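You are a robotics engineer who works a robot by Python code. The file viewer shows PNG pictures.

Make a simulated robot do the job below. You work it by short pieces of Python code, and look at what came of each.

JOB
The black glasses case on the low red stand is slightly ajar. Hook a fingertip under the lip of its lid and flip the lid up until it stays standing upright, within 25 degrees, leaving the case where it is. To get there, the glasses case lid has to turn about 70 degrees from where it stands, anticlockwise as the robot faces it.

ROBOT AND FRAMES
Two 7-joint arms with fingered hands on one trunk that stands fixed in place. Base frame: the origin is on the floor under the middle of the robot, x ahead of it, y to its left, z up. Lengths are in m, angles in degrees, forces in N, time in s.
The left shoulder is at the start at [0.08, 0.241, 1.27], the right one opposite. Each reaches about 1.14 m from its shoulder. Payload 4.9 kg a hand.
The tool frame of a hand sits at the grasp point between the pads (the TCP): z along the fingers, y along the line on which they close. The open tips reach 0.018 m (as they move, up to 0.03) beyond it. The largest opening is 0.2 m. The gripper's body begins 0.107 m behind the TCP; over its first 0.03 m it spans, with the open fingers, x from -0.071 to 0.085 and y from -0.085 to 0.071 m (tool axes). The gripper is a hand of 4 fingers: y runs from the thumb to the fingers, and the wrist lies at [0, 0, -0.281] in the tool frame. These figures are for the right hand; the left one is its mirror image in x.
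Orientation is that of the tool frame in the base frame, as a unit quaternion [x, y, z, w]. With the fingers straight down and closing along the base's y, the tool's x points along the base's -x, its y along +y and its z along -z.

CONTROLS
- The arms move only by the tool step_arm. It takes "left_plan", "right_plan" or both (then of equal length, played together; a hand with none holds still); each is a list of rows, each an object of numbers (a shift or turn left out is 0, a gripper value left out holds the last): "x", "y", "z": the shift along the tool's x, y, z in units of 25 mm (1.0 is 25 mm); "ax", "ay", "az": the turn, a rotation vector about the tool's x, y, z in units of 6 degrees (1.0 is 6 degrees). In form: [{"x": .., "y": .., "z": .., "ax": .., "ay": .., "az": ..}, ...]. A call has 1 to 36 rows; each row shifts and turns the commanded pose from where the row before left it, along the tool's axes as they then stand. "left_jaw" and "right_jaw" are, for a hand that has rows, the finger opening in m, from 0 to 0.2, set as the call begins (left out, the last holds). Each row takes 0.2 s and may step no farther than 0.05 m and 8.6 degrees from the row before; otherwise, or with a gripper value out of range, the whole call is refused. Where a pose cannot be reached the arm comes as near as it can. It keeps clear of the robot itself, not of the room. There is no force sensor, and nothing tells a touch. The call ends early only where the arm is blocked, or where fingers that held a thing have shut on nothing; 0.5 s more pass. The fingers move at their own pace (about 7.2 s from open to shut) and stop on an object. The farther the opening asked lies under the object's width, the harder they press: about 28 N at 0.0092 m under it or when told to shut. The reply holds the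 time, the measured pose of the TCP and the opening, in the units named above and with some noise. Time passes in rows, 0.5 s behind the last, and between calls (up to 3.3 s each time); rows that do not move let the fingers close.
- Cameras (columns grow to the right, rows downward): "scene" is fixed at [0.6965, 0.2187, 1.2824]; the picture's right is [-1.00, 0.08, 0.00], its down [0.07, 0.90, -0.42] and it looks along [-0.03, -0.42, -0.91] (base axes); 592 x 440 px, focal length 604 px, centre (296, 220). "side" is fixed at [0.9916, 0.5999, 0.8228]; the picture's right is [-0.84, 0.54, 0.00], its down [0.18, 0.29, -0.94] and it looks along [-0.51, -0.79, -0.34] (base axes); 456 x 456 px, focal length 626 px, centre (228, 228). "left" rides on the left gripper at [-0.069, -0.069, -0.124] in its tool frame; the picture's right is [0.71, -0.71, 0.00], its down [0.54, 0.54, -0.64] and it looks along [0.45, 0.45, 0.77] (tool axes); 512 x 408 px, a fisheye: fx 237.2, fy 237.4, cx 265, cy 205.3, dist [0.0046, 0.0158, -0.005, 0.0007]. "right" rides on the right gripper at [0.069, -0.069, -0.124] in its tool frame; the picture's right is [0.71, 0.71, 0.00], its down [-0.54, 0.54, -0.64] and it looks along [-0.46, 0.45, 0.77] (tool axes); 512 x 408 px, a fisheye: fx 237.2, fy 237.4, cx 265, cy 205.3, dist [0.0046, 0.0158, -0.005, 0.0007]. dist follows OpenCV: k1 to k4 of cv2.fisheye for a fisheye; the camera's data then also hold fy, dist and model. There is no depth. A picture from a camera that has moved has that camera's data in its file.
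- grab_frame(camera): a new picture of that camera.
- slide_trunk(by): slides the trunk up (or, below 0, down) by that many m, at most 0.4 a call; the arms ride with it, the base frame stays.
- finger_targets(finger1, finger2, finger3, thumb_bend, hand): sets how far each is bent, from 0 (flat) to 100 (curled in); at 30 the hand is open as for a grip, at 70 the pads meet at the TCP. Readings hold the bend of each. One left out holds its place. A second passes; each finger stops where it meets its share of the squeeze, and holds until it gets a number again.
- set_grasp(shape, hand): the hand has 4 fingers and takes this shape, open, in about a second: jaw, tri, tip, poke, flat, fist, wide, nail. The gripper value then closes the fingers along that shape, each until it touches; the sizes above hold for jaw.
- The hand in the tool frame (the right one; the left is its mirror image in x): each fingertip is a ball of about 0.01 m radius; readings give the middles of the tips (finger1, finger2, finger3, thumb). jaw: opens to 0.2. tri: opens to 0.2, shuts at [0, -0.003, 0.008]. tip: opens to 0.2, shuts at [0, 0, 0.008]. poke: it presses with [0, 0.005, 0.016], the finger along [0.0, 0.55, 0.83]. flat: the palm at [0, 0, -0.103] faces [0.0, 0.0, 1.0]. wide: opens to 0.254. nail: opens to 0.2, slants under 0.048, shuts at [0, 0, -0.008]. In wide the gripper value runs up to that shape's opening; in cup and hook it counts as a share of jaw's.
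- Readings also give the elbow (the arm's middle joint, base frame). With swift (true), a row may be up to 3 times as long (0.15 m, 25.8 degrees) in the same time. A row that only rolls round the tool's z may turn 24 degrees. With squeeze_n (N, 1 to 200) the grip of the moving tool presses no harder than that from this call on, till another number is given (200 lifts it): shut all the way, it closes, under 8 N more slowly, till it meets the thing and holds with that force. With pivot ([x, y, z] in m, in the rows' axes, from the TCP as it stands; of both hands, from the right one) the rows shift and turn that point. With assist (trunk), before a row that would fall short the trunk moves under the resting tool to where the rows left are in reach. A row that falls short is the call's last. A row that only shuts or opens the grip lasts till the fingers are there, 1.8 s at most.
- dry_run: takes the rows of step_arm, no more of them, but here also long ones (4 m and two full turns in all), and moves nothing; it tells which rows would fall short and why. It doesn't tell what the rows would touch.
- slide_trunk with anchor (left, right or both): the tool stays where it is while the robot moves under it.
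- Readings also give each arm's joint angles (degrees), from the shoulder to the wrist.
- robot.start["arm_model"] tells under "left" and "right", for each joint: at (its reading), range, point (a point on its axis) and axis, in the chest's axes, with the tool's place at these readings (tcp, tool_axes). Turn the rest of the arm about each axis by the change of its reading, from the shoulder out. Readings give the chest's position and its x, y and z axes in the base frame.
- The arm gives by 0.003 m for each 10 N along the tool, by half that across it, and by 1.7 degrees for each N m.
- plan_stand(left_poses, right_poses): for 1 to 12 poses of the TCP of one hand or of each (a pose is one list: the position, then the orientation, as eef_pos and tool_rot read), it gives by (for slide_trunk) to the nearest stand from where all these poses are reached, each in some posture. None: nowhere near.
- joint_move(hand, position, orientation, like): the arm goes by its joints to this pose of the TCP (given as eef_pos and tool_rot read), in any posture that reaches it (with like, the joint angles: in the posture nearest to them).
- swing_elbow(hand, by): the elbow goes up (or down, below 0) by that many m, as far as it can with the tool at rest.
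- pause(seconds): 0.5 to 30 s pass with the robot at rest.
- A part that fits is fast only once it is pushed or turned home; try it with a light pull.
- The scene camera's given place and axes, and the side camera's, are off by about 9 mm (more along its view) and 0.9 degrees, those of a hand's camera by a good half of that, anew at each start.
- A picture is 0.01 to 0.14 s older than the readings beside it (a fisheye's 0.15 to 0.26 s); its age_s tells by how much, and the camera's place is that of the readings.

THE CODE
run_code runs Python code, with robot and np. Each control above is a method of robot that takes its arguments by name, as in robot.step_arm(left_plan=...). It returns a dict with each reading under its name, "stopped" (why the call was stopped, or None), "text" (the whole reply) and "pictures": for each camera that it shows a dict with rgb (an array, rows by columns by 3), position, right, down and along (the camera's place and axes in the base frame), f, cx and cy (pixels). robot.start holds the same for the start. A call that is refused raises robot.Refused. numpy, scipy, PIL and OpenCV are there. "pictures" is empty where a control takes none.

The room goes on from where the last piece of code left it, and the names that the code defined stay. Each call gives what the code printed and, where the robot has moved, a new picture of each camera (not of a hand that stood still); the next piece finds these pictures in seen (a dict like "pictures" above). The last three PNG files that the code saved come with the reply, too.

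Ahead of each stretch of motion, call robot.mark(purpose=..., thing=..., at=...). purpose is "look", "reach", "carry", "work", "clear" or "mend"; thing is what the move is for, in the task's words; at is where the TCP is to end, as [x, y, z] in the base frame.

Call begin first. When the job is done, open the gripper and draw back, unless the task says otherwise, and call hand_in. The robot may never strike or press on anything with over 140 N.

Request:
begin()

```text
The code runs in /workdir/runs/start0.
clock: 0.0
left_eef_pos: [0.6053, 0.2501, 0.6939]
left_tool_rot: [-0.001, 1.0, 0.0, -0.001]
left_opening: 0.1998
left_shape: jaw
left_bend: [30.0, 30.0, 30.0, 30.0]
left_fingertips: [[-0.1103, 0.0011, 0.0077], [-0.0007, 0.11, 0.0073], [0.1096, -0.0002, 0.009], [0.0001, -0.1108, 0.0077]]
left_joint angles: [-3.9, 11.5, 5.6, 103.5, -1.2, -114.8, 87.8]
left_elbow: [0.2099, 0.2357, 0.841]
right_eef_pos: [0.5732, -0.2719, 0.6119]
right_tool_rot: [0.0, 1.0, 0.001, -0.001]
right_opening: 0.1995
right_shape: jaw
right_bend: [30.0, 30.0, 30.0, 30.0]
right_fingertips: [[0.1094, 0.0005, 0.008], [0.0, 0.1094, 0.0083], [-0.1089, -0.0007, 0.0082], [0.0003, -0.1098, 0.0079]]
right_joint angles: [-7.0, 5.4, 11.4, 99.7, -1.1, -104.9, -94.7]
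right_elbow: [0.1617, -0.2413, 0.8279]
trunk travel left (down, up): [-0.288, 0.552]
chest position: [0.0044, -0.0002, 1.2692]
chest axes: [[1.0, -0.0002, -0.0034], [0.0002, 1.0, 0.0001], [0.0034, -0.0001, 1.0]]
at 0 s; pictures: scene, right, left, side
```

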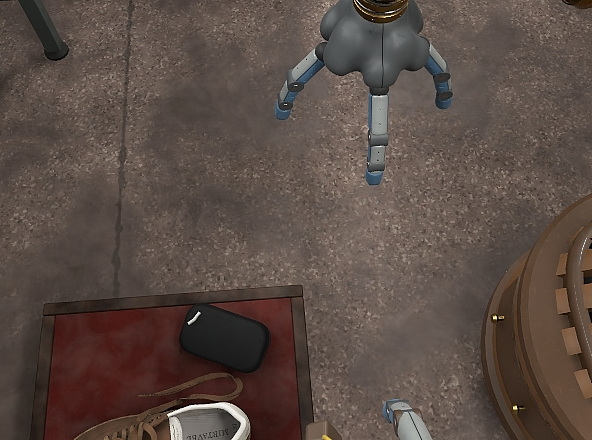

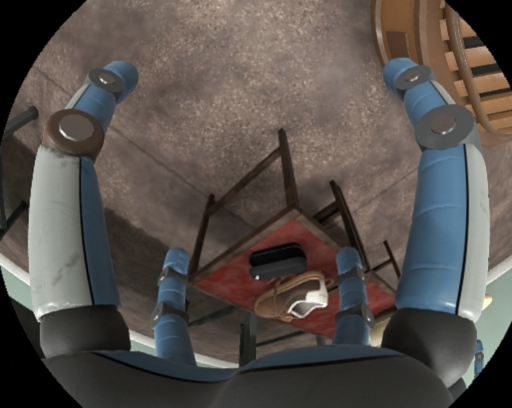

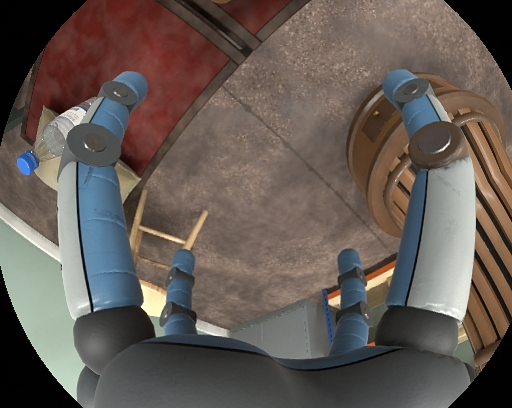

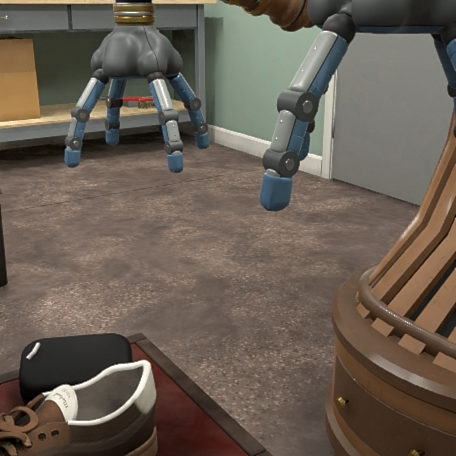

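```python
from PIL import Image
import cv2, os
print(robot.start.keys())
P=robot.start['pictures']
for k,v in P.items():
    print(k,{a:(b if a!='rgb' else b.shape) for a,b in v.items()})
def crop(p,box,s,name,gamma=1.0):
    im=p['rgb'].astype(float)/255
    im=(im**gamma*255).astype(np.uint8)
    im=Image.fromarray(im).crop(box)
    im=im.resize((im.width*s,im.height*s),Image.BICUBIC); im.save(name)
crop(P['scene'],(160,280,320,400),6,'a.png',0.5)
crop(P['side'],(0,310,160,430),6,'b.png',0.5)
crop(P['right'],(230,220,340,310),9,'c.png',0.5)
print(robot.start['arm_model'])
```

```text
dict_keys(['stopped', 'text', 'clock', 'left_eef_pos', 'left_tool_rot', 'left_opening', 'left_shape', 'left_bend', 'left_fingertips', 'left_joint angles', 'left_elbow', 'right_eef_pos', 'right_tool_rot', 'right_opening', 'right_shape', 'right_bend', 'right_fingertips', 'right_joint angles', 'right_elbow', 'trunk travel left (down, up)', 'chest position', 'chest axes', 'pictures', 'arm_model'])
scene {'position': array([0.6965, 0.2187, 1.2824]), 'right': array([-0.9972,  0.0754,  0.    ]), 'down': array([ 0.0682,  0.9026, -0.425 ]), 'along': array([-0.032 , -0.4238, -0.9052]), 'f': 604.4, 'cx': 296.0, 'cy': 220.0, 'age_s': 0.091, 'rgb': (440, 592, 3)}
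right {'position': array([ 0.5044, -0.3402,  0.7351]), 'right': array([-7.065e-01,  7.077e-01,  2.000e-04]), 'down': array([0.5424, 0.5414, 0.6423]), 'along': array([ 0.4544,  0.4539, -0.7664]), 'f': 237.2, 'cx': 265.0, 'cy': 205.3, 'fy': 237.4, 'dist': array([ 0.0046,  0.0158, -0.005 ,  0.0007]), 'model': 'fisheye', 'age_s': 0.218, 'rgb': (408, 512, 3)}
left {'position': array([0.6752, 0.1805, 0.8163]), 'right': array([-7.071e-01, -7.071e-01,  4.000e-04]), 'down': array([-0.5413,  0.5416,  0.6431]), 'along': array([-0.455 ,  0.4546, -0.7657]), 'f': 237.2, 'cx': 265.0, 'cy': 205.3, 'fy': 237.4, 'dist': array([ 0.0046,  0.0158, -0.005 ,  0.0007]), 'model': 'fisheye', 'age_s': 0.218, 'rgb': (408, 512, 3)}
side {'position': array([0.9916, 0.5999, 0.8228]), 'right': array([-0.8419,  0.5397,  0.    ]), 'down': array([ 0.1836,  0.2864, -0.9404]), 'along': array([-0.5075, -0.7917, -0.3402]), 'f': 626.4, 'cx': 228.0, 'cy': 228.0, 'age_s': 0.084, 'rgb': (456, 456, 3)}
{'left': {'at': [-3.89, 11.52, 5.63, 103.45, -1.23, -114.77, 87.84], 'range': [[-107.0, 107.0], [-66.0, 124.0], [-147.0, 147.0], [2.0, 147.0], [-164.0, 164.0], [-115.0, 115.0], [-172.0, 172.0]], 'point': [[0.0754, 0.241, 0.1107], [0.0757, 0.241, 0.0004], [0.1029, 0.2392, -0.131], [0.2068, 0.2362, -0.4291], [0.3439, 0.2405, -0.4106], [0.5979, 0.25, -0.2915], [0.5983, 0.25, -0.3615]], 'axis': [[-0.0034, 0.0001, 1.0], [-0.0679, -0.9977, -0.0002], [-0.2025, 0.0136, 0.9792], [0.0283, -0.9994, 0.0198], [-0.9049, -0.034, -0.4242], [0.0374, -0.9993, 0.0003], [-0.0057, 0.0001, 1.0]], 'slides': [False, False, False, False, False, False, False], 'tcp': [0.5995, 0.25, -0.5722], 'tool_axes': [[-1.0, 0.0003, -0.0057], [0.0003, 1.0, -0.0001], [0.0057, -0.0001, -1.0]]}, 'right': {'at': [-6.97, 5.43, 11.4, 99.68, -1.1, -104.86, -94.66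], 'range': [[-107.0, 107.0], [-66.0, 124.0], [-147.0, 147.0], [2.0, 147.0], [-164.0, 164.0], [-115.0, 115.0], [-172.0, 172.0]], 'point': [[0.0754, -0.2409, 0.1107], [0.0757, -0.2409, 0.0004], [0.0888, -0.2393, -0.1331], [0.1603, -0.239, -0.4407], [0.2982, -0.2495, -0.446], [0.5682, -0.2715, -0.3724], [0.5686, -0.2715, -0.4424]], 'axis': [[0.0034, -0.0001, -1.0], [0.1213, -0.9926, 0.0005], [0.0972, 0.0114, -0.9952], [-0.0764, -0.9969, -0.0189], [0.9618, -0.0787, 0.262], [-0.0814, -0.9967, -0.0004], [0.0057, 0.0, -1.0]], 'slides': [False, False, False, False, False, False, False], 'tcp': [0.5698, -0.2716, -0.6531], 'tool_axes': [[-1.0, 0.0002, -0.0057], [0.0002, 1.0, 0.0], [0.0057, 0.0, -1.0]]}}
at 0 s; pictures: a.png, b.png, c.png
```

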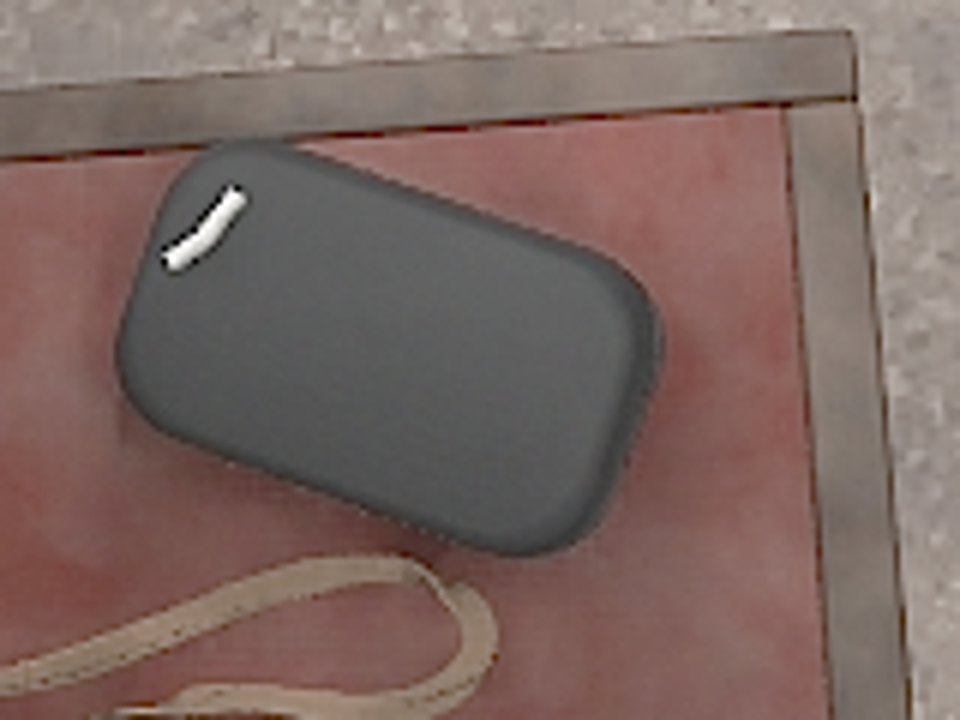

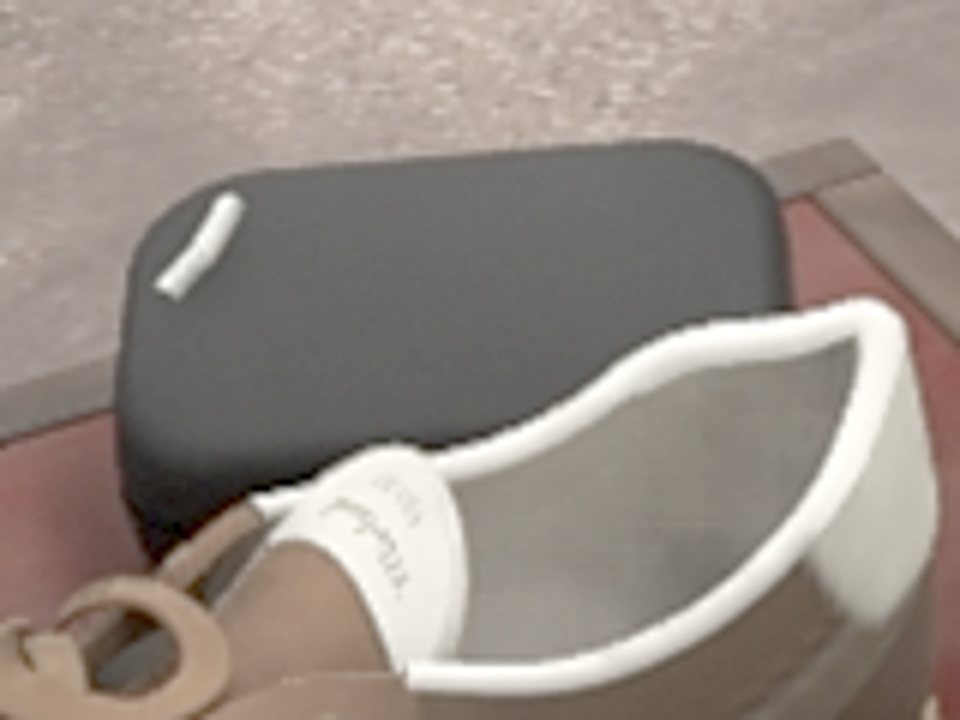

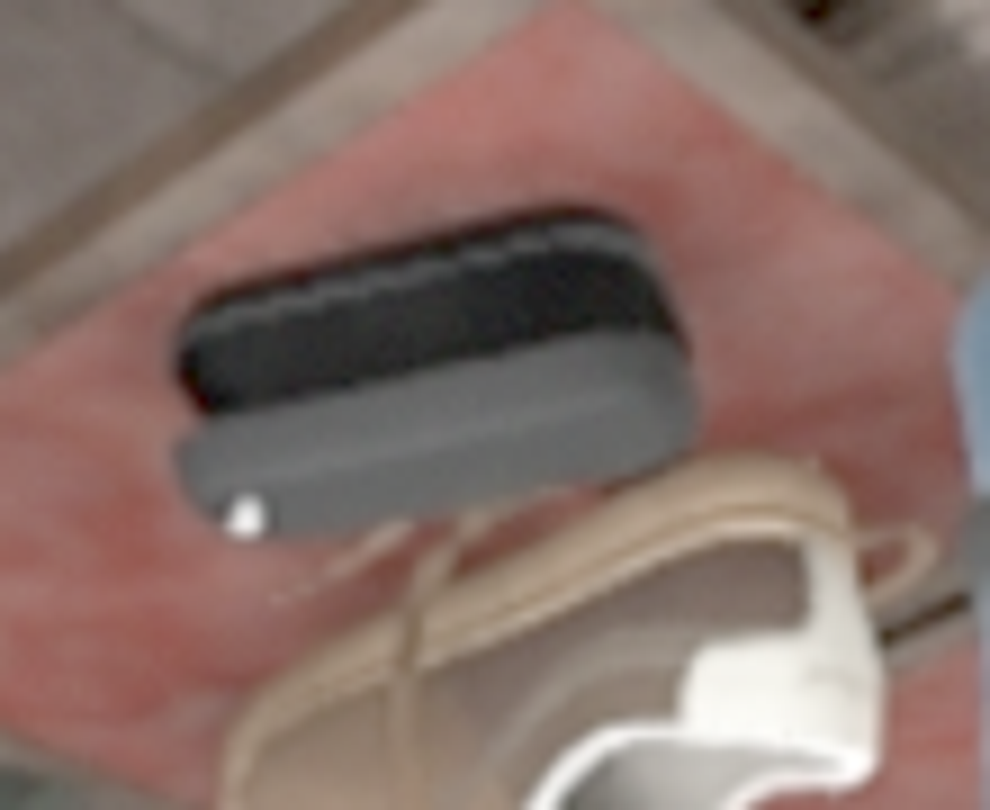

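```python
from scipy.spatial.transform import Rotation as R
from scipy.optimize import least_squares
def ray(p,u,v):
    if p.get('model')=='fisheye':
        K=np.array([[p['f'],0,p['cx']],[0,p['fy'],p['cy']],[0,0,1]])
        xd=(u-p['cx'])/p['f']; yd=(v-p['cy'])/p['fy']; td=np.hypot(xd,yd); t=td; k=p['dist']
        for i in range(20):
            t=td/(1+k[0]*t**2+k[1]*t**4+k[2]*t**6+k[3]*t**8)
        d=np.array([np.sin(t)*xd/td,np.sin(t)*yd/td,np.cos(t)])
    else:
        d=np.array([(u-p['cx'])/p['f'],(v-p['cy'])/p['f'],1])
    d=d[0]*p['right']+d[1]*p['down']+d[2]*p['along']
    return np.array(p['position']),d/np.linalg.norm(d)
def proj(p,X):
    X=np.atleast_2d(X)-p['position']
    x=X@p['right'];y=X@p['down'];z=X@p['along']
    if p.get('model')=='fisheye':
        r=np.hypot(x,y);t=np.arctan2(r,z);k=p['dist']
        td=t*(1+k[0]*t**2+k[1]*t**4+k[2]*t**6+k[3]*t**8)
        return np.c_[p['cx']+p['f']*td*x/r,p['cy']+p['fy']*td*y/r]
    return np.c_[p['cx']+p['f']*x/z,p['cy']+p['f']*y/z]
def tri(obs):
    A=np.zeros((3,3));b=np.zeros(3);rs=[ray(*o) for o in obs]
    for o,d in rs:
        M=np.eye(3)-np.outer(d,d);A+=M;b+=M@o
    X=np.linalg.solve(A,b)
    return X.round(4),[round(float(np.linalg.norm(np.cross(X-o,d))),4) for o,d in rs]
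def onz(p,u,v,z):
    o,d=ray(p,u,v);return (o+d*(z-o[2])/d[2]).round(4)
S,D,Rr=P['scene'],P['side'],P['right']
print('corner',tri([(S,160+852/6,280+32/6),(D,848/6,310+138/6),(Rr,297,207)]))
print('corner',tri([(S,160+852/6,280+32/6),(D,848/6,310+138/6)]))
print('red corner',tri([(S,160+783/6,280+108/6),(D,808/6,310+195/6),(Rr,230+565/9,220+0/9)]))
print('white1',tri([(S,160+238/6,280+192/6),(D,232/6,310+198/6)]))
print('white2',tri([(S,160+168/6,280+264/6),(D,168/6,310+294/6)]))
print('white',tri([(S,160+207/6,280+236/6),(D,207/6,310+246/6),(Rr,230+245/9,220+517/9)]))
print('corner2',tri([(S,44,304),(Rr,189,280)]))
# fingertips check
def tips(r,h):
    return R.from_quat(r[h+'_tool_rot']).apply(r[h+'_fingertips'])+r[h+'_eef_pos']
for h in ('right','left'):
    T=tips(robot.start,h);print(T.round(3)); print(proj(S,T).round(1)); print(proj(D,T).round(1)); print(proj(P[h],T).round(1))
crop(P['scene'],(0,0,592,440),2,'a.png',0.7)
crop(P['side'],(0,0,456,456),2,'b.png',0.7)
crop(P['right'],(130,110,420,370),4,'c.png',0.7)
```

```text
corner (array([ 0.6717, -0.0922,  0.3941]), [0.01, 0.0144, 0.0047])
corner (array([ 0.6749, -0.09  ,  0.3982]), [0.012, 0.012])
red corner (array([ 0.6934, -0.0727,  0.3965]), [0.0121, 0.0117, 0.001])
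white1 (array([ 0.8245, -0.0412,  0.4534]), [0.0113, 0.0113])
white2 (array([ 0.8419, -0.0271,  0.4456]), [0.011, 0.011])
white (array([ 0.8328, -0.0342,  0.4482]), [0.0121, 0.0107, 0.0017])
corner2 (array([ 1.0634, -0.0892,  0.3847]), [0.0011, 0.0011])
[[ 0.464 -0.271  0.604]
 [ 0.573 -0.162  0.604]
 [ 0.682 -0.273  0.603]
 [ 0.573 -0.382  0.604]]
[[438.2  96.1]
 [369.  170.3]
 [279.4 105.6]
 [350.   38.6]]
[[212.3 142.5]
 [186.4 165.2]
 [ 85.2 159.8]
 [123.7 138.5]]
[[397.2  87.5]
 [346.4 257.3]
 [182.9 256.5]
 [132.3  86.3]]
[[0.716 0.251 0.686]
 [0.606 0.36  0.687]
 [0.496 0.25  0.685]
 [0.605 0.139 0.686]]
[[276.9 547.1]
 [422.7 689.5]
 [525.3 523.5]
 [385.  404.1]]
[[288.  198.5]
 [511.4 211.4]
 [476.6 160.7]
 [307.  151.3]]
[[130.8  90.6]
 [182.9 259.5]
 [346.8 258.1]
 [399.3  88.4]]
at 0 s; pictures: a.png, b.png, c.png
```

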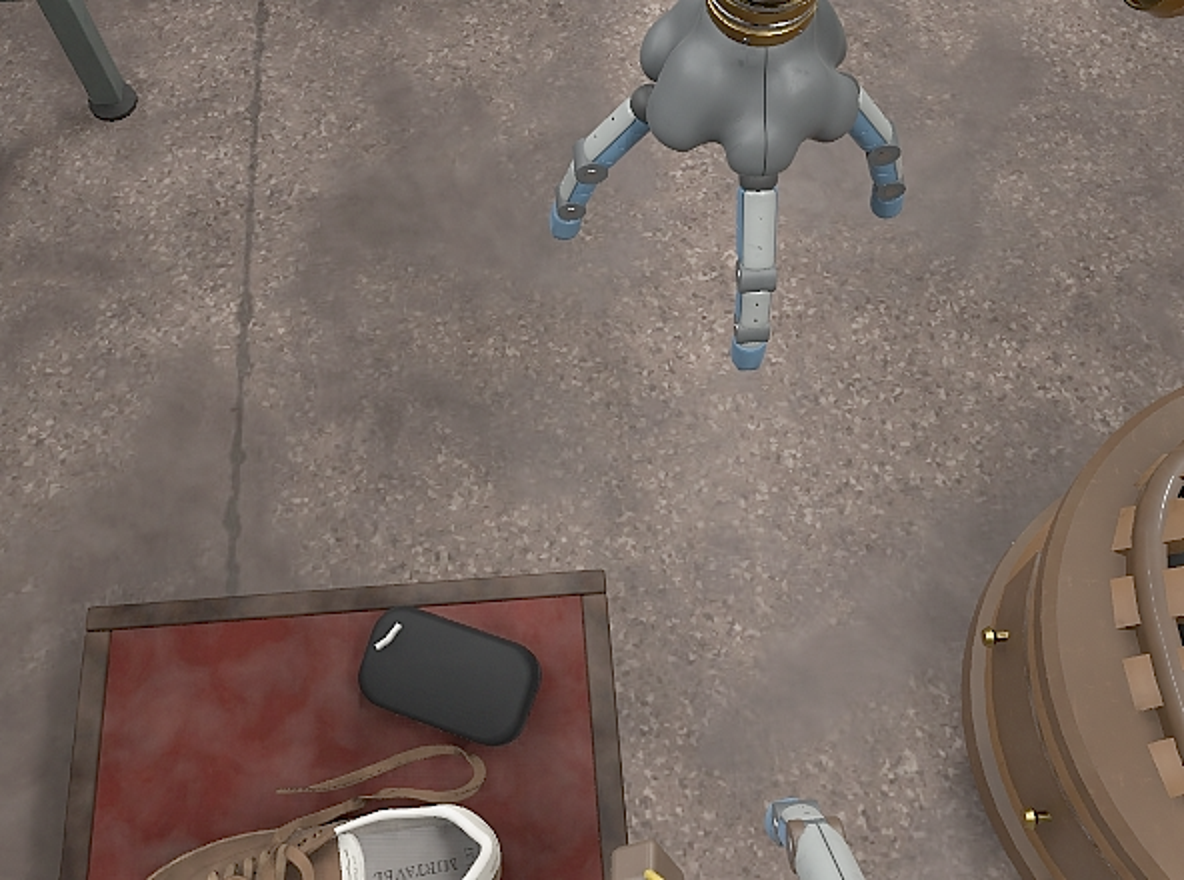

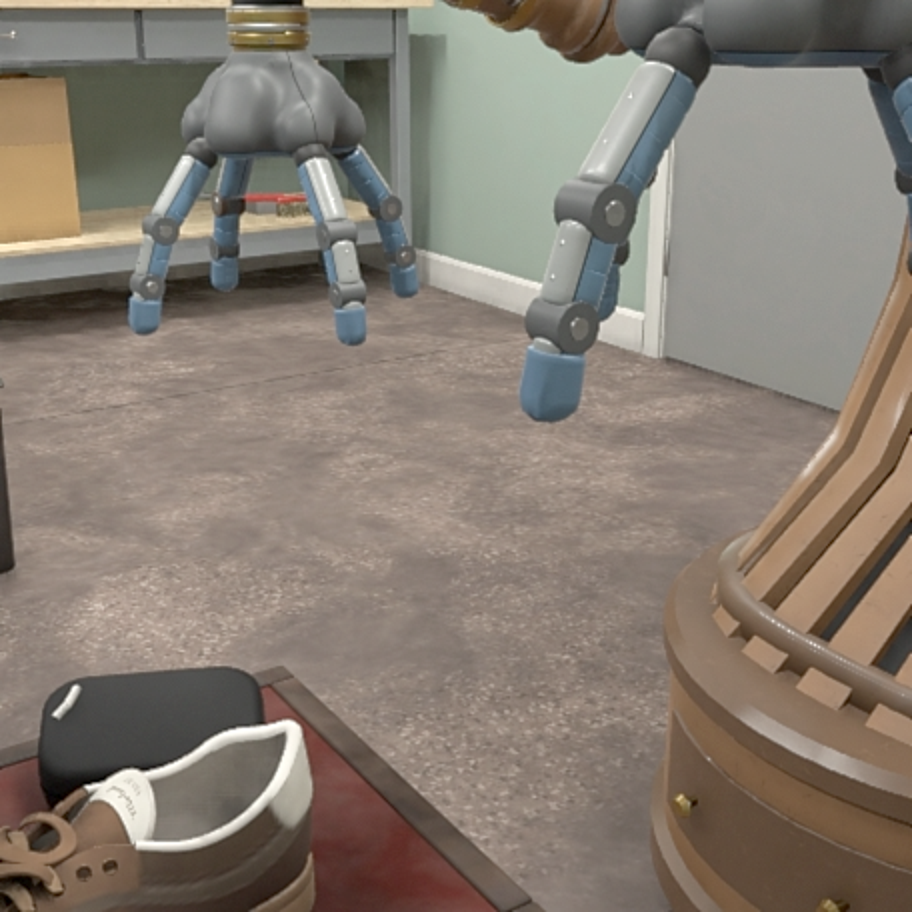

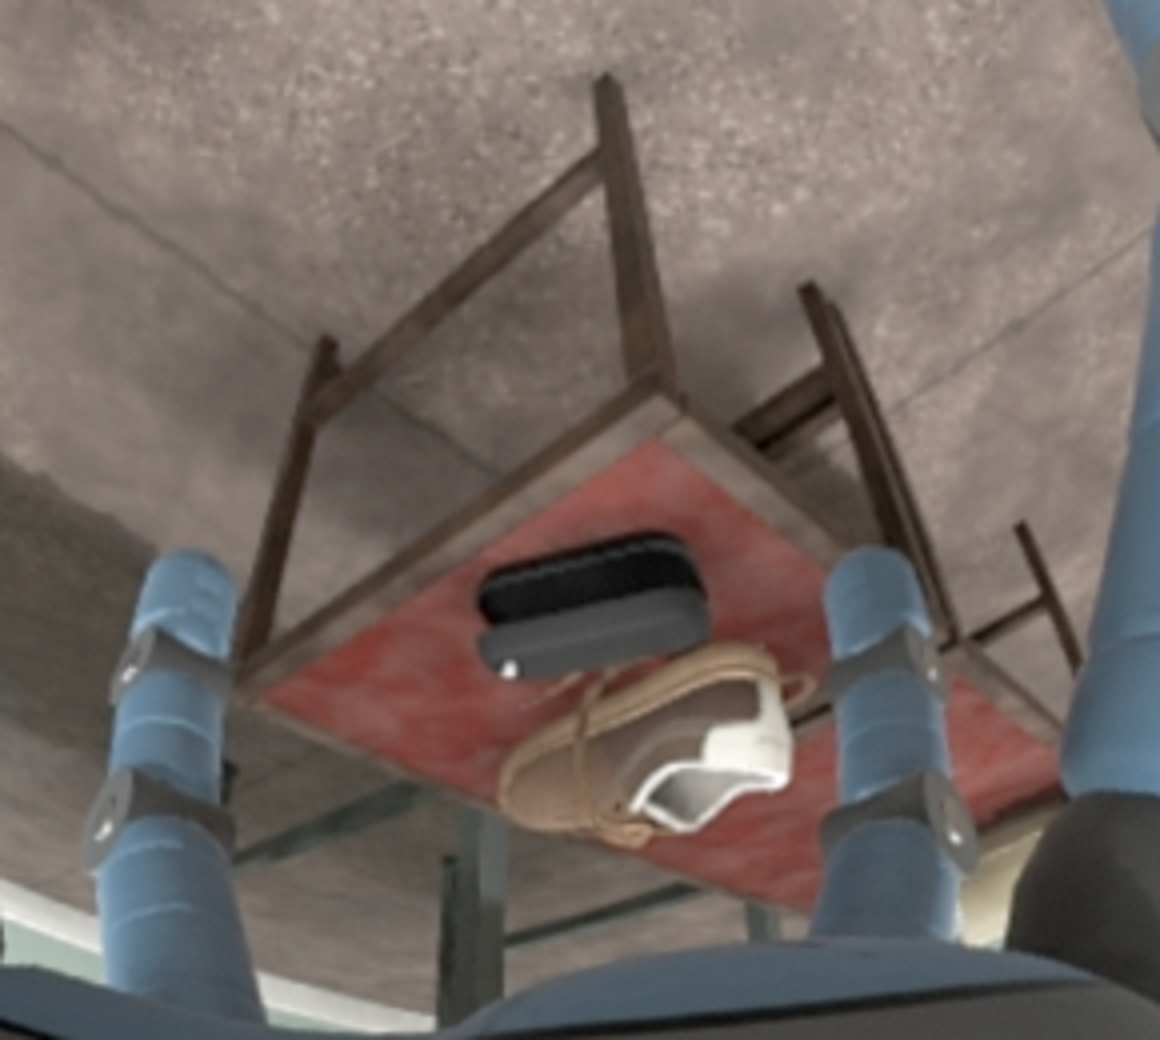

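```python
from PIL import ImageDraw
def sheet(items,name,half=20,s=8,cols=4,g=0.7):
    W=2*half*s; rows=(len(items)+cols-1)//cols
    out=Image.new('RGB',(W*cols,W*rows))
    for i,(p,u,v) in enumerate(items):
        im=Image.fromarray(((p['rgb']/255.)**g*255).astype(np.uint8)).crop((u-half,v-half,u+half,v+half)).resize((W,W),Image.BICUBIC)
        d=ImageDraw.Draw(im); d.line((W/2-8,W/2,W/2+8,W/2),fill='red'); d.line((W/2,W/2-8,W/2,W/2+8),fill='red'); d.text((3,3),f'{u},{v}',fill='yellow')
        out.paste(im,((i%cols)*W,(i//cols)*W))
    out.save(name)
sheet([(S,443,101),(S,374,177),(S,283,112),(S,391,410),(D,202,141),(D,175,164),(D,72,159),(D,112,138),(D,276,195)],'a.png')
sheet([(Rr,398,74),(Rr,349,260),(Rr,176,260),(Rr,124,74)],'b.png',half=30,s=8,cols=2)
```

```text
at 0 s; pictures: a.png, b.png
```

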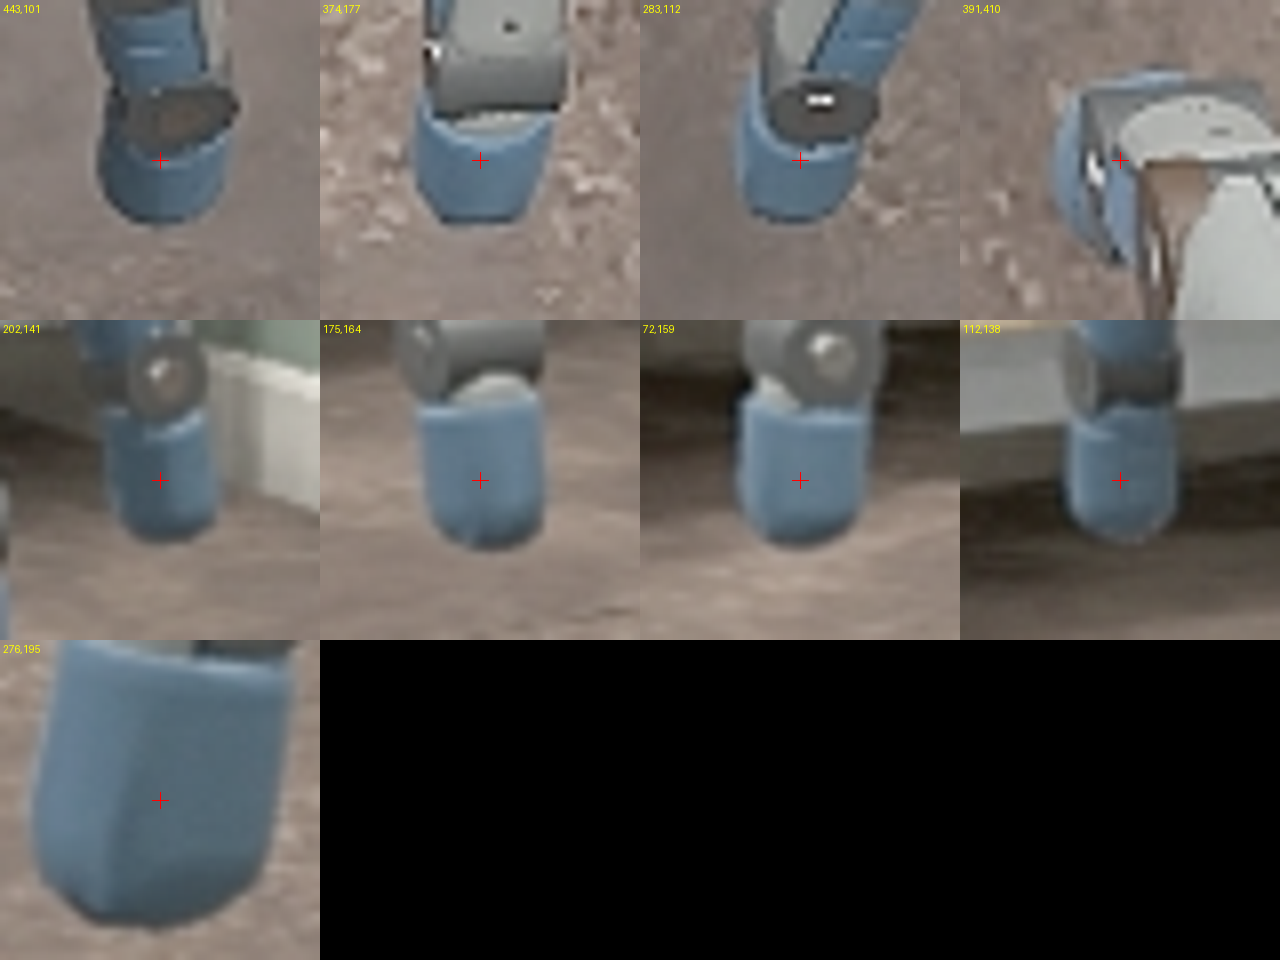

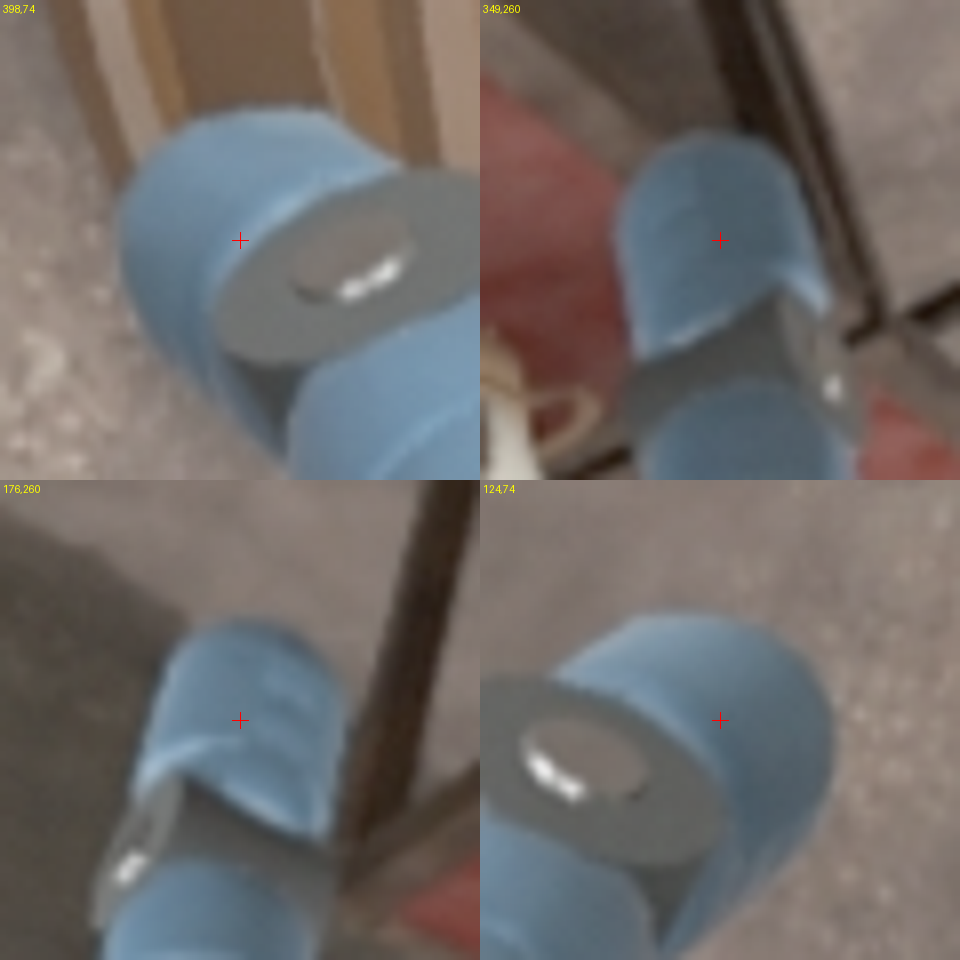

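```python
def corr(p,c):
    # c: 3 shifts (camera axes), 3 rot (camera axes)
    q=dict(p);M=np.c_[p['right'],p['down'],p['along']]
    q['position']=p['position']+M@c[:3]
    M2=M@R.from_rotvec(c[3:]).as_matrix()
    q['right'],q['down'],q['along']=M2.T
    return q
TR=tips(robot.start,'right');TL=tips(robot.start,'left')
known=[('S',S,TR[0],443.3,102.5),('S',S,TR[1],373.8,178),('S',S,TR[2],282.3,112.7),('S',S,TL[3],391.5,412),
('D',D,TR[0],202.7,142.6),('D',D,TR[1],175.7,165.7),('D',D,TR[2],72,160.5),('D',D,TR[3],112.2,139.7),('D',D,TL[0],275,197),
('R',Rr,TR[0],399.5,74),('R',Rr,TR[1],347.5,257.5),('R',Rr,TR[2],177.7,258.5),('R',Rr,TR[3],122,77)]
pts={'corner':[('S',S,160+852/6,280+32/6),('D',D,848/6,310+138/6),('R',Rr,130+661/4,110+390/4)],
'red':[('S',S,160+783/6,280+108/6),('D',D,808/6,310+195/6),('R',Rr,130+654/4,110+437/4)],
'w1':[('S',S,160+238/6,280+192/6),('D',D,232/6,310+198/6)],
'w2':[('S',S,160+168/6,280+264/6),('D',D,168/6,310+294/6)],
'w':[('S',S,160+207/6,280+236/6),('D',D,207/6,310+246/6),('R',Rr,230+245/9,220+517/9)],
'corner2':[('S',S,44.5,304),('R',Rr,130+232/4,110+686/4)],
'red2':[('S',S,55.5,315),('R',Rr,130+263/4,110+699/4)]}
cams=['S','D','R']
def ba(known,pts,verbose=True):
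    names=list(pts)
    X0=np.concatenate([np.zeros(18)]+[tri([o[1:] for o in pts[n]])[0] for n in names])
    def res(x):
        C={c:x[6*i:6*i+6] for i,c in enumerate(cams)};r=[]
        for c in cams:
            k=0.6 if c=='R' else 1
            r+=list(C[c]/(k*np.array([.006,.006,.012,.01,.01,.01])))
        for c,p,X,u,v in known:
            r+=list((proj(corr(p,C[c]),X)[0]-[u,v])/(1.5 if c=='R' else 0.8))
        Xs={n:x[18+3*i:21+3*i] for i,n in enumerate(names)}
        for n in names:
            for c,p,u,v in pts[n]:
                r+=list((proj(corr(p,C[c]),Xs[n])[0]-[u,v])/0.7)
        r+=[(Xs['corner'][2]-Xs['corner2'][2])/.001,(Xs['red'][2]-Xs['red2'][2])/.001,(Xs['red'][2]-Xs['corner'][2])/.002]
        return np.array(r)
    s=least_squares(res,X0)
    sd=np.sqrt(np.diag(np.linalg.inv(s.jac.T@s.jac)))
    C={c:s.x[6*i:6*i+6] for i,c in enumerate(cams)}
    Xs={n:s.x[18+3*i:21+3*i] for i,n in enumerate(names)}
    if verbose:
        print('cost',s.cost,s.fun.round(1))
        for c in C: print(c,C[c][:3].round(4),np.degrees(C[c][3:]).round(2))
        for i,n in enumerate(names): print(n,Xs[n].round(4),sd[18+3*i:21+3*i].round(4))
    return C,Xs
C,Xs=ba(known,pts)
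```

```text
cost 18.54491555735047 [-0.9 -0.   0.3  1.1 -0.  -0.1  1.   0.3  1.   0.3  0.9  0.7  0.9  0.6
  1.3 -0.2 -0.8  0.3 -0.8  0.4 -0.2 -1.2  1.5 -0.7 -0.1  0.9 -0.7  0.2
 -0.5 -0.1  1.   0.3  0.3 -0.5  0.2  0.1  0.3  1.3 -0.  -0.4 -0.2 -1.7
 -0.5  0.4 -0.2  0.   0.3  0.1 -0.1 -0.2 -0.6  0.1 -0.2 -0.2  0.9 -0.6
 -0.2 -0.1  0.1  0.   0.1  0.1 -0.1 -0.  -0.4 -0.6 -0.2  0.1  1.4 -0.3
  0.9  0.5 -1.9  2.   0.   0.3 -0.4 -0.6  0.6 -0.3  0.7]
S [-0.0051 -0.      0.0032] [ 0.64 -0.03 -0.05]
D [0.0061 0.0018 0.0116] [0.2  0.52 0.39]
R [0.0034 0.0021 0.009 ] [-0.06 -0.28  0.09]
corner [ 0.6693 -0.0953  0.3995] [0.0011 0.0013 0.0015]
red [ 0.6888 -0.0758  0.4009] [0.0012 0.0014 0.0015]
w1 [ 0.8183 -0.0467  0.4555] [0.0013 0.0016 0.0019]
w2 [ 0.8356 -0.0327  0.4477] [0.0014 0.0017 0.002 ]
w [ 0.8264 -0.0382  0.452 ] [0.0013 0.0014 0.0016]
corner2 [ 1.0598 -0.0941  0.3989] [0.0025 0.0018 0.0018]
red2 [ 1.0415 -0.075   0.4012] [0.0024 0.0018 0.0018]
at 0 s; pictures: none, as the robot has not moved
```

```python
Sc,Dc,Rc=corr(S,C['S']),corr(D,C['D']),corr(Rr,C['R'])
def rrect(L,W,r,n=10):
    o=[]
    for k,(sx,sy) in enumerate([(1,1),(-1,1),(-1,-1),(1,-1)]):
        a=np.linspace(k*np.pi/2,(k+1)*np.pi/2,n)
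        o.append(np.c_[sx*(L/2-r)+r*np.cos(a),sy*(W/2-r)+r*np.sin(a)])
    o=np.vstack(o);oo=[]
    for i in range(len(o)):
        oo.append(o[i])
        if i%n==n-1:
            for t in (.2,.4,.6,.8): oo.append(o[i]*(1-t)+o[(i+1)%len(o)]*t)
    return np.array(oo)
Z0=0.4005
def model(m):
    cx,cy,psi,L,W,rc,hb,hl,re,th=m
    Rz=R.from_euler('z',psi).as_matrix();o=np.array([cx,cy,Z0])
    def ring(ins,z): 
        q=rrect(L-2*ins,W-2*ins,max(rc-ins,.001));return np.c_[q,np.full(len(q),z)]
    A=np.linspace(0,np.pi/2,5)
    base=[ring(0,hb)]+[ring(re*(1-np.cos(a)),re-re*np.sin(a)) for a in A]
    lid=[ring(0,hb)]+[ring(re*(1-np.cos(a)),hb+hl-re+re*np.sin(a)) for a in A]
    h=np.array([0,W/2,hb]);Rx=R.from_euler('x',-th).as_matrix()
    lid=[(q-h)@Rx.T+h for q in lid]
    return [q@Rz.T+o for q in base],[q@Rz.T+o for q in lid]
def sd_poly(poly,pp):
    c=poly.astype(np.float64);a=c;b=np.roll(c,-1,0);out=[]
    for p in pp:
        t=np.clip(((p-a)*(b-a)).sum(1)/(((b-a)**2).sum(1)+1e-12),0,1)
        d=np.linalg.norm(a+t[:,None]*(b-a)-p,axis=1).min()
        s=cv2.pointPolygonTest(c.astype(np.float32),(float(p[0]),float(p[1])),False)
        out.append(-d if s>0 else d)
    return np.array(out)
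from scipy.spatial import ConvexHull
def hull(p,rings):
    q=proj(p,np.vstack(rings));return q[ConvexHull(q).vertices]
oS=np.array([(260,140),(200,152),(165,190),(135,280),(115,350),(130,405),(165,438),(300,490),(480,553),(530,558),(580,540),(610,495),(650,400),(664,340),(650,290),(610,255),(450,200),(300,146)])/6+[160,280]
oD=np.array([(232,175),(160,215),(130,260),(117,400),(122,500),(150,565),(450,155),(670,140),(740,160),(780,210),(790,300)])/6+[0,310]
oR=np.array([(178,350),(205,298),(380,250),(560,203),(620,215),(660,275),(695,360),(695,420),(660,465),(450,510),(290,540),(220,525),(175,460)])/9+[230,220]
lipR=np.array([(215,415),(400,375),(600,332),(670,338)])/9+[230,220]
rimR=np.array([(215,315),(380,268),(560,225)])/9+[230,220]
obs=[(Sc,'sil',oS),(Dc,'sil',oD),(Rc,'sil',oR),(Rc,'lip',lipR),(Rc,'rim',rimR)]
def fitres(m,obs):
    b,l=model(m);r=[]
    for p,k,o in obs:
        if k=='sil': r+=list(np.minimum(sd_poly(hull(p,b),o),sd_poly(hull(p,l),o)))
        if k=='lip': r+=list(sd_poly(proj(p,l[0]),o))
        if k=='rim': r+=list(sd_poly(proj(p,b[0]),o))
    r+=[(m[8]-.007)/.003]
    return np.array(r)
m0=[.785,0,np.radians(-25),.12,.08,.02,.018,.015,.007,np.radians(20)]
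s=least_squares(fitres,m0,args=(obs,),x_scale=[.01,.01,.1,.01,.01,.01,.01,.01,.01,.1],diff_step=None)
m=s.x;print(m.round(4),np.degrees(m[[2,9]]),s.fun.round(1));print(np.sqrt(np.diag(np.linalg.inv(s.jac.T@s.jac))).round(4))
def over(p,m,box,sc,name,extra=None,g=.5,rot=False):
    im=Image.fromarray(((p['rgb']/255.)**g*255).astype(np.uint8)).crop(box);im=im.resize((im.width*sc,im.height*sc),Image.BICUBIC);d=ImageDraw.Draw(im)
    b,l=model(m)
    for q,c in ((hull(p,b),'cyan'),(hull(p,l),'yellow'),(proj(p,b[0]),'lime'),(proj(p,l[0]),'red')):
        q=(q-box[:2])*sc;d.line([tuple(x) for x in q]+[tuple(q[0])],fill=c)
    if extra is not None:
        for x in (proj(p,extra)-box[:2])*sc: d.ellipse((x[0]-4,x[1]-4,x[0]+4,x[1]+4),outline='magenta')
    (im.rotate(180) if rot else im).save(name)
over(Sc,m,(160,280,320,400),6,'a.png');over(Dc,m,(0,310,160,430),6,'b.png');over(Rc,m,(230,220,340,310),9,'c.png')
```

```text
[ 0.7864 -0.0169 -0.4077  0.1225  0.0746  0.0217  0.0158  0.0178  0.0114
  0.3613] [-23.36106037  20.70161481] [-0.3 -0.1 -0.1 -0.3 -0.4 -0.8 -0.4  0.1 -0.  -0.2  0.1 -0.1  0.6  0.6
  0.9  0.4 -0.1  0.4  0.2  0.1  0.2 -0.3  0.5  1.3  0.2 -0.4 -0.6 -0.1
  0.2 -0.9 -0.6 -0.9 -0.7 -0.7 -0.8  0.2 -0.6  0.7  0.1  0.2  0.9 -0.1
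  0.3 -0.1 -0.4 -0.2  0.   0.7  0.4  1.5]
[0.0003 0.0004 0.0127 0.001  0.0012 0.0018 0.0012 0.0015 0.0016 0.0203]
at 0 s; pictures: a.png, b.png, c.png
```

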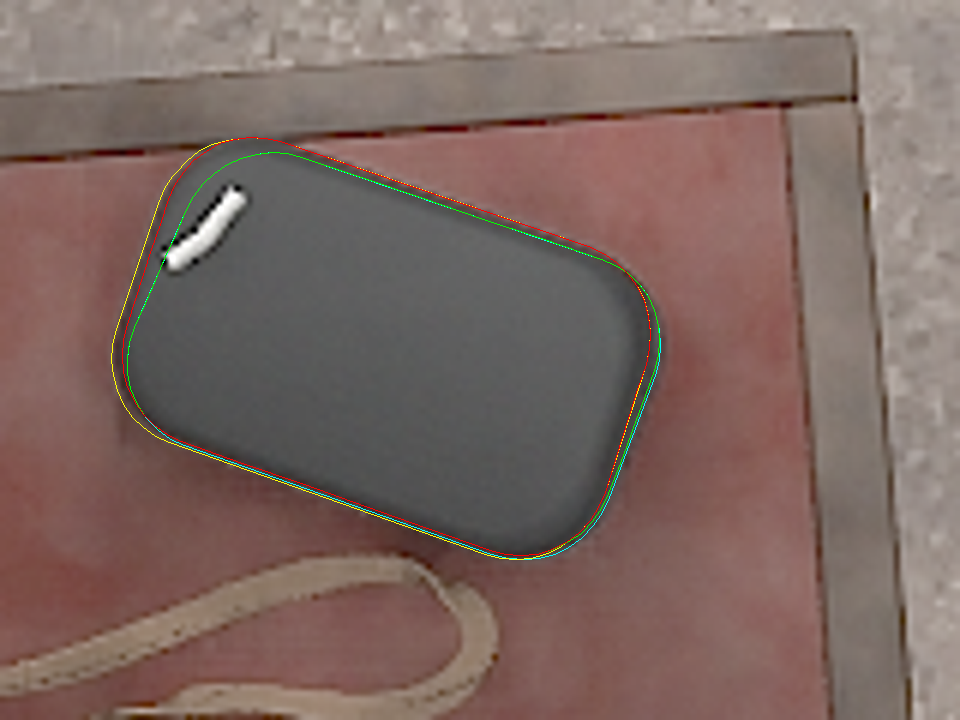

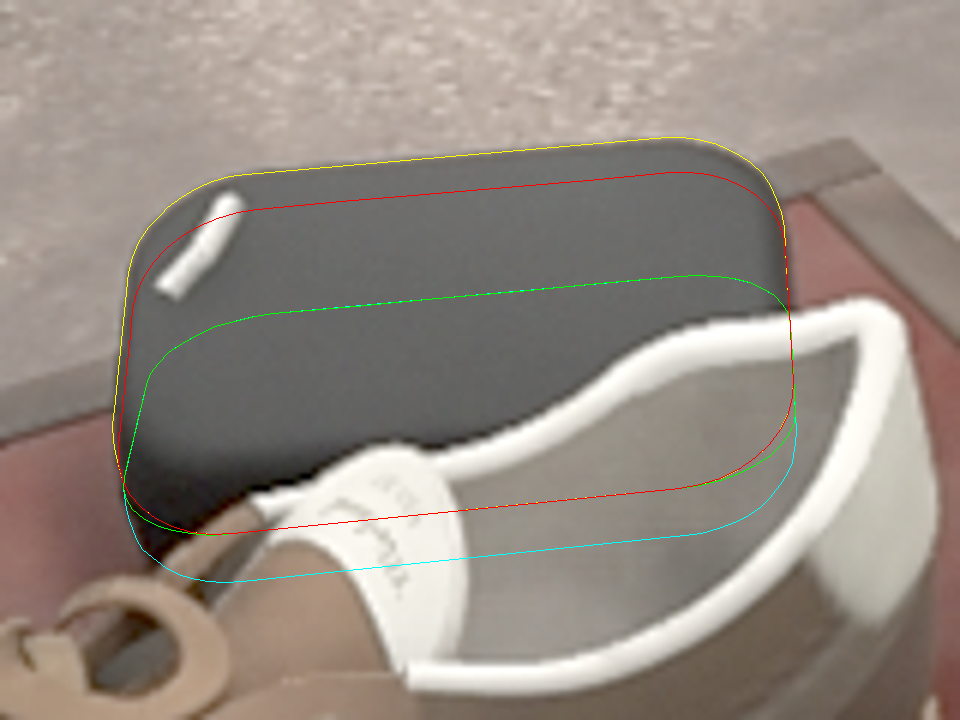

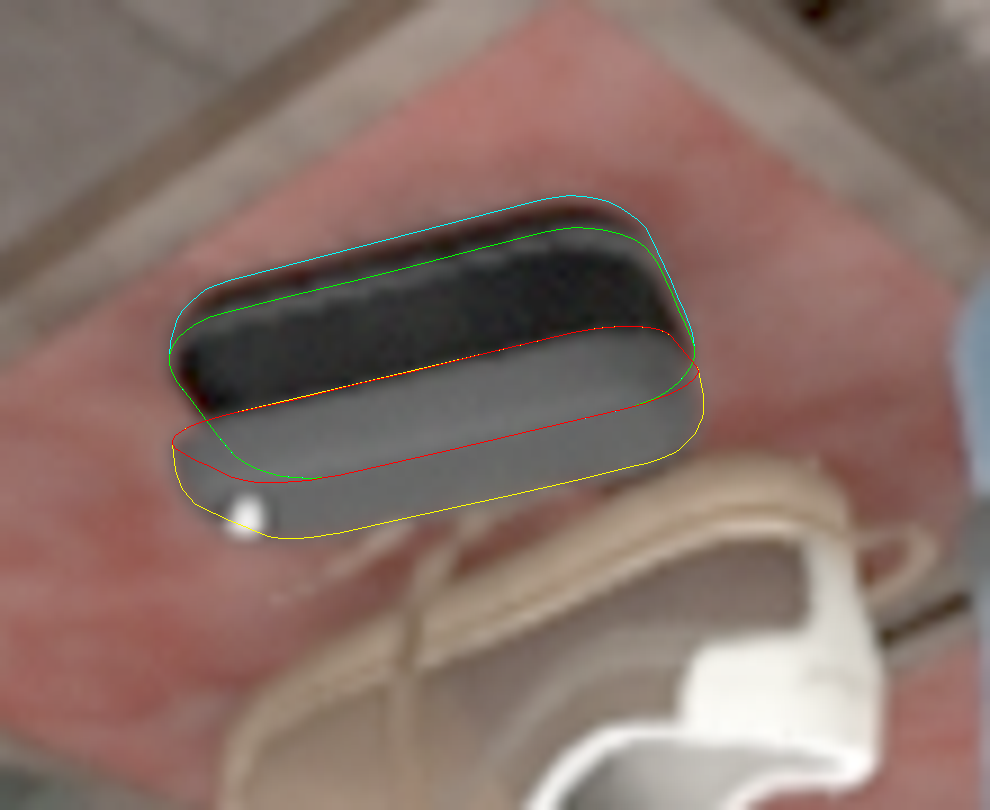

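```python
Z=np.array([0,0,1.])
def frame(m):
    psi=m[2];u=np.array([np.cos(psi),np.sin(psi),0]);v=np.array([-np.sin(psi),np.cos(psi),0])
    H=np.array([m[0],m[1],Z0+m[6]])+v*m[4]/2
    return u,v,H
u,v,H=frame(m)
tipT=np.array([0,0,.008])
def ori(a):
    a=np.radians(a);z=np.cos(a)*v-np.sin(a)*Z;y=np.sin(a)*v+np.cos(a)*Z
    return R.from_matrix(np.c_[np.cross(y,z),y,z])
def pose(tip,a):
    o=ori(a);return tip-o.apply(tipT),o
def lidpt(th,r,n):
    t=np.radians(th);return H+r*(-np.cos(t)*v+np.sin(t)*Z)+n*(np.sin(t)*v+np.cos(t)*Z)
ps=[pose(H-.11*v+.025*Z,52),pose(lidpt(20,.069,-.012),52),pose(lidpt(55,.068,-.01),37),pose(lidpt(92,.067,-.009),22),pose(lidpt(92,.08,-.12),22)]
L_=[list(map(float,list(p)+list(o.as_quat()))) for p,o in ps]
print(np.round(L_,3))
print(robot.plan_stand(right_poses=L_)['text'])
for dz in (0,-.08,-.12,-.15):
    print(dz,[round(np.linalg.norm(p+o.apply([0,0,-.281])-[.08,-.241,1.27+dz]),3) for p,o in ps])
print('leftcam in scene',proj(Sc,P['left']['position']))
print('shoe heel top',tri([(Sc,249,424),(Dc,145,361),(Rc,327,303)]))
print('bottle',onz(P['left'],80,150,.42),onz(P['left'],27,162,.5),onz(P['left'],95,100,.42), onz(P['left'],135,185,.4))
```

```text
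[[ 0.756 -0.088  0.448  0.191  0.926  0.319  0.066]
 [ 0.772 -0.05   0.435  0.191  0.926  0.319  0.066]
 [ 0.78  -0.032  0.471  0.181  0.876  0.437  0.09 ]
 [ 0.796  0.004  0.487  0.168  0.812  0.548  0.113]
 [ 0.752 -0.097  0.503  0.168  0.812  0.548  0.113]]
by: -0.2
0 [np.float64(0.854), np.float64(0.875), np.float64(0.877), np.float64(0.914), np.float64(0.877)]
-0.08 [np.float64(0.8), np.float64(0.821), np.float64(0.822), np.float64(0.856), np.float64(0.819)]
-0.12 [np.float64(0.774), np.float64(0.796), np.float64(0.796), np.float64(0.829), np.float64(0.791)]
-0.15 [np.float64(0.756), np.float64(0.777), np.float64(0.777), np.float64(0.809), np.float64(0.77)]
leftcam in scene [[328.8546238  452.84765431]]
shoe heel top (array([0.7563, 0.1117, 0.4916]), [0.0044, 0.0042, 0.0003])
bottle [0.8466 0.5942 0.42  ] [0.9387 0.6463 0.5   ] [0.8573 0.46   0.42  ] [0.6893 0.6005 0.4   ]
at 0 s; pictures: scene, side
```

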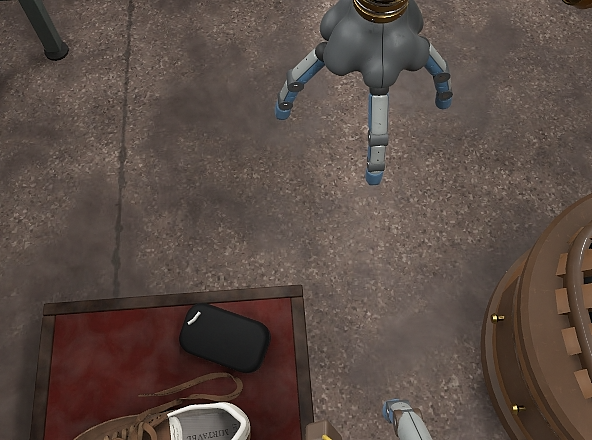

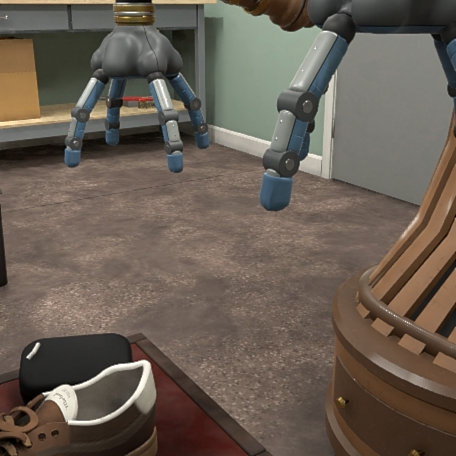

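```python
from scipy.spatial.transform import Slerp
def rows_from(p0,o0,path):
    rows=[]
    for p,o in path:
        d=o0.inv().apply(p-p0)/.025;w=np.degrees((o0.inv()*o).as_rotvec())/6
        rows.append(dict(zip(('x','y','z','ax','ay','az'),map(float,list(d)+list(w)))));p0,o0=p,o
    return rows
def line(p0,o0,p1,o1,n,ease=True):
    sl=Slerp([0,1],R.concatenate([o0,o1]));t=np.arange(1,n+1)/n
    if ease: t=.5*t+.5*(3*t**2-2*t**3)
    return [(p0+(p1-p0)*k,sl(min(k,1))) for k in t]
def cur(r): return np.array(r['right_eef_pos']),R.from_quat(r['right_tool_rot'])
p0,o0=cur(robot.start);p0=p0-.16*Z
path=line(p0,o0,*ps[0],10)
for a,b in zip(ps[:-1],ps[1:]): path+=line(*a,*b,4)
r=robot.dry_run(right_plan=rows_from(p0,o0,path));print(r['text'])
```

```text
every row is in reach
right fingertips at the last pose, as now bent (base frame): [[0.655, -0.046, 0.662], [0.771, -0.052, 0.763], [0.855, -0.133, 0.662], [0.739, -0.128, 0.56]]
at 0 s; pictures: scene, side
```

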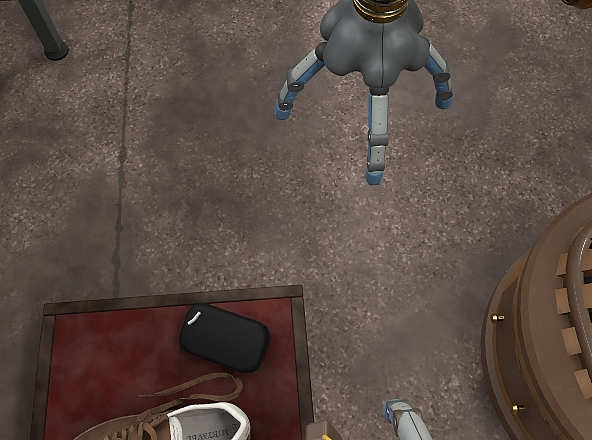

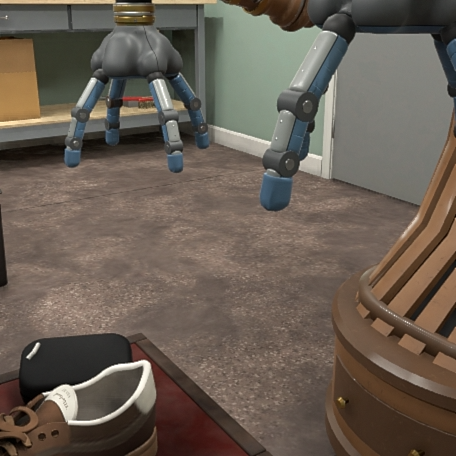

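```python
robot.mark(purpose="reach",thing="lip of the glasses case lid",at=[float(x) for x in ps[0][0]])
r=robot.slide_trunk(by=-0.16)
r=robot.set_grasp(shape="poke",hand="right");print(r['text']);r1=r
```

```text
clock: 4.1
left_eef_pos: [0.6046, 0.25, 0.5336]
left_tool_rot: [-0.001, 1.0, 0.0, -0.001]
left_opening: 0.1998
left_shape: jaw
left_bend: [30.0, 30.0, 30.0, 30.0]
left_fingertips: [[-0.1103, 0.0011, 0.0077], [-0.0007, 0.11, 0.0073], [0.1096, -0.0002, 0.009], [0.0001, -0.1108, 0.0077]]
left_joint angles: [-4.0, 11.6, 5.8, 103.4, -1.3, -114.8, 87.8]
left_elbow: [0.2112, 0.2358, 0.6795]
right_eef_pos: [0.5727, -0.2713, 0.4526]
right_tool_rot: [0.0, 1.0, 0.001, -0.001]
right_opening: 0.0
right_shape: poke
right_bend: [76.0, 75.0, 75.0, 83.0]
right_fingertips: [[0.0315, 0.0002, -0.0364], [0.0, 0.0323, -0.0346], [-0.0326, 0.0, -0.0368], [0.0, 0.004, 0.0061]]
right_joint angles: [-7.2, 5.5, 11.7, 99.6, -1.1, -105.0, -94.7]
right_elbow: [0.1657, -0.2404, 0.6657]
trunk travel left (down, up): [-0.128, 0.712]
chest position: [0.0028, -0.0003, 1.1098]
chest axes: [[1.0, 0.0, -0.0034], [0.0, 1.0, 0.0001], [0.0034, -0.0001, 1.0]]
at 4 s; pictures: scene, right, left, side
```

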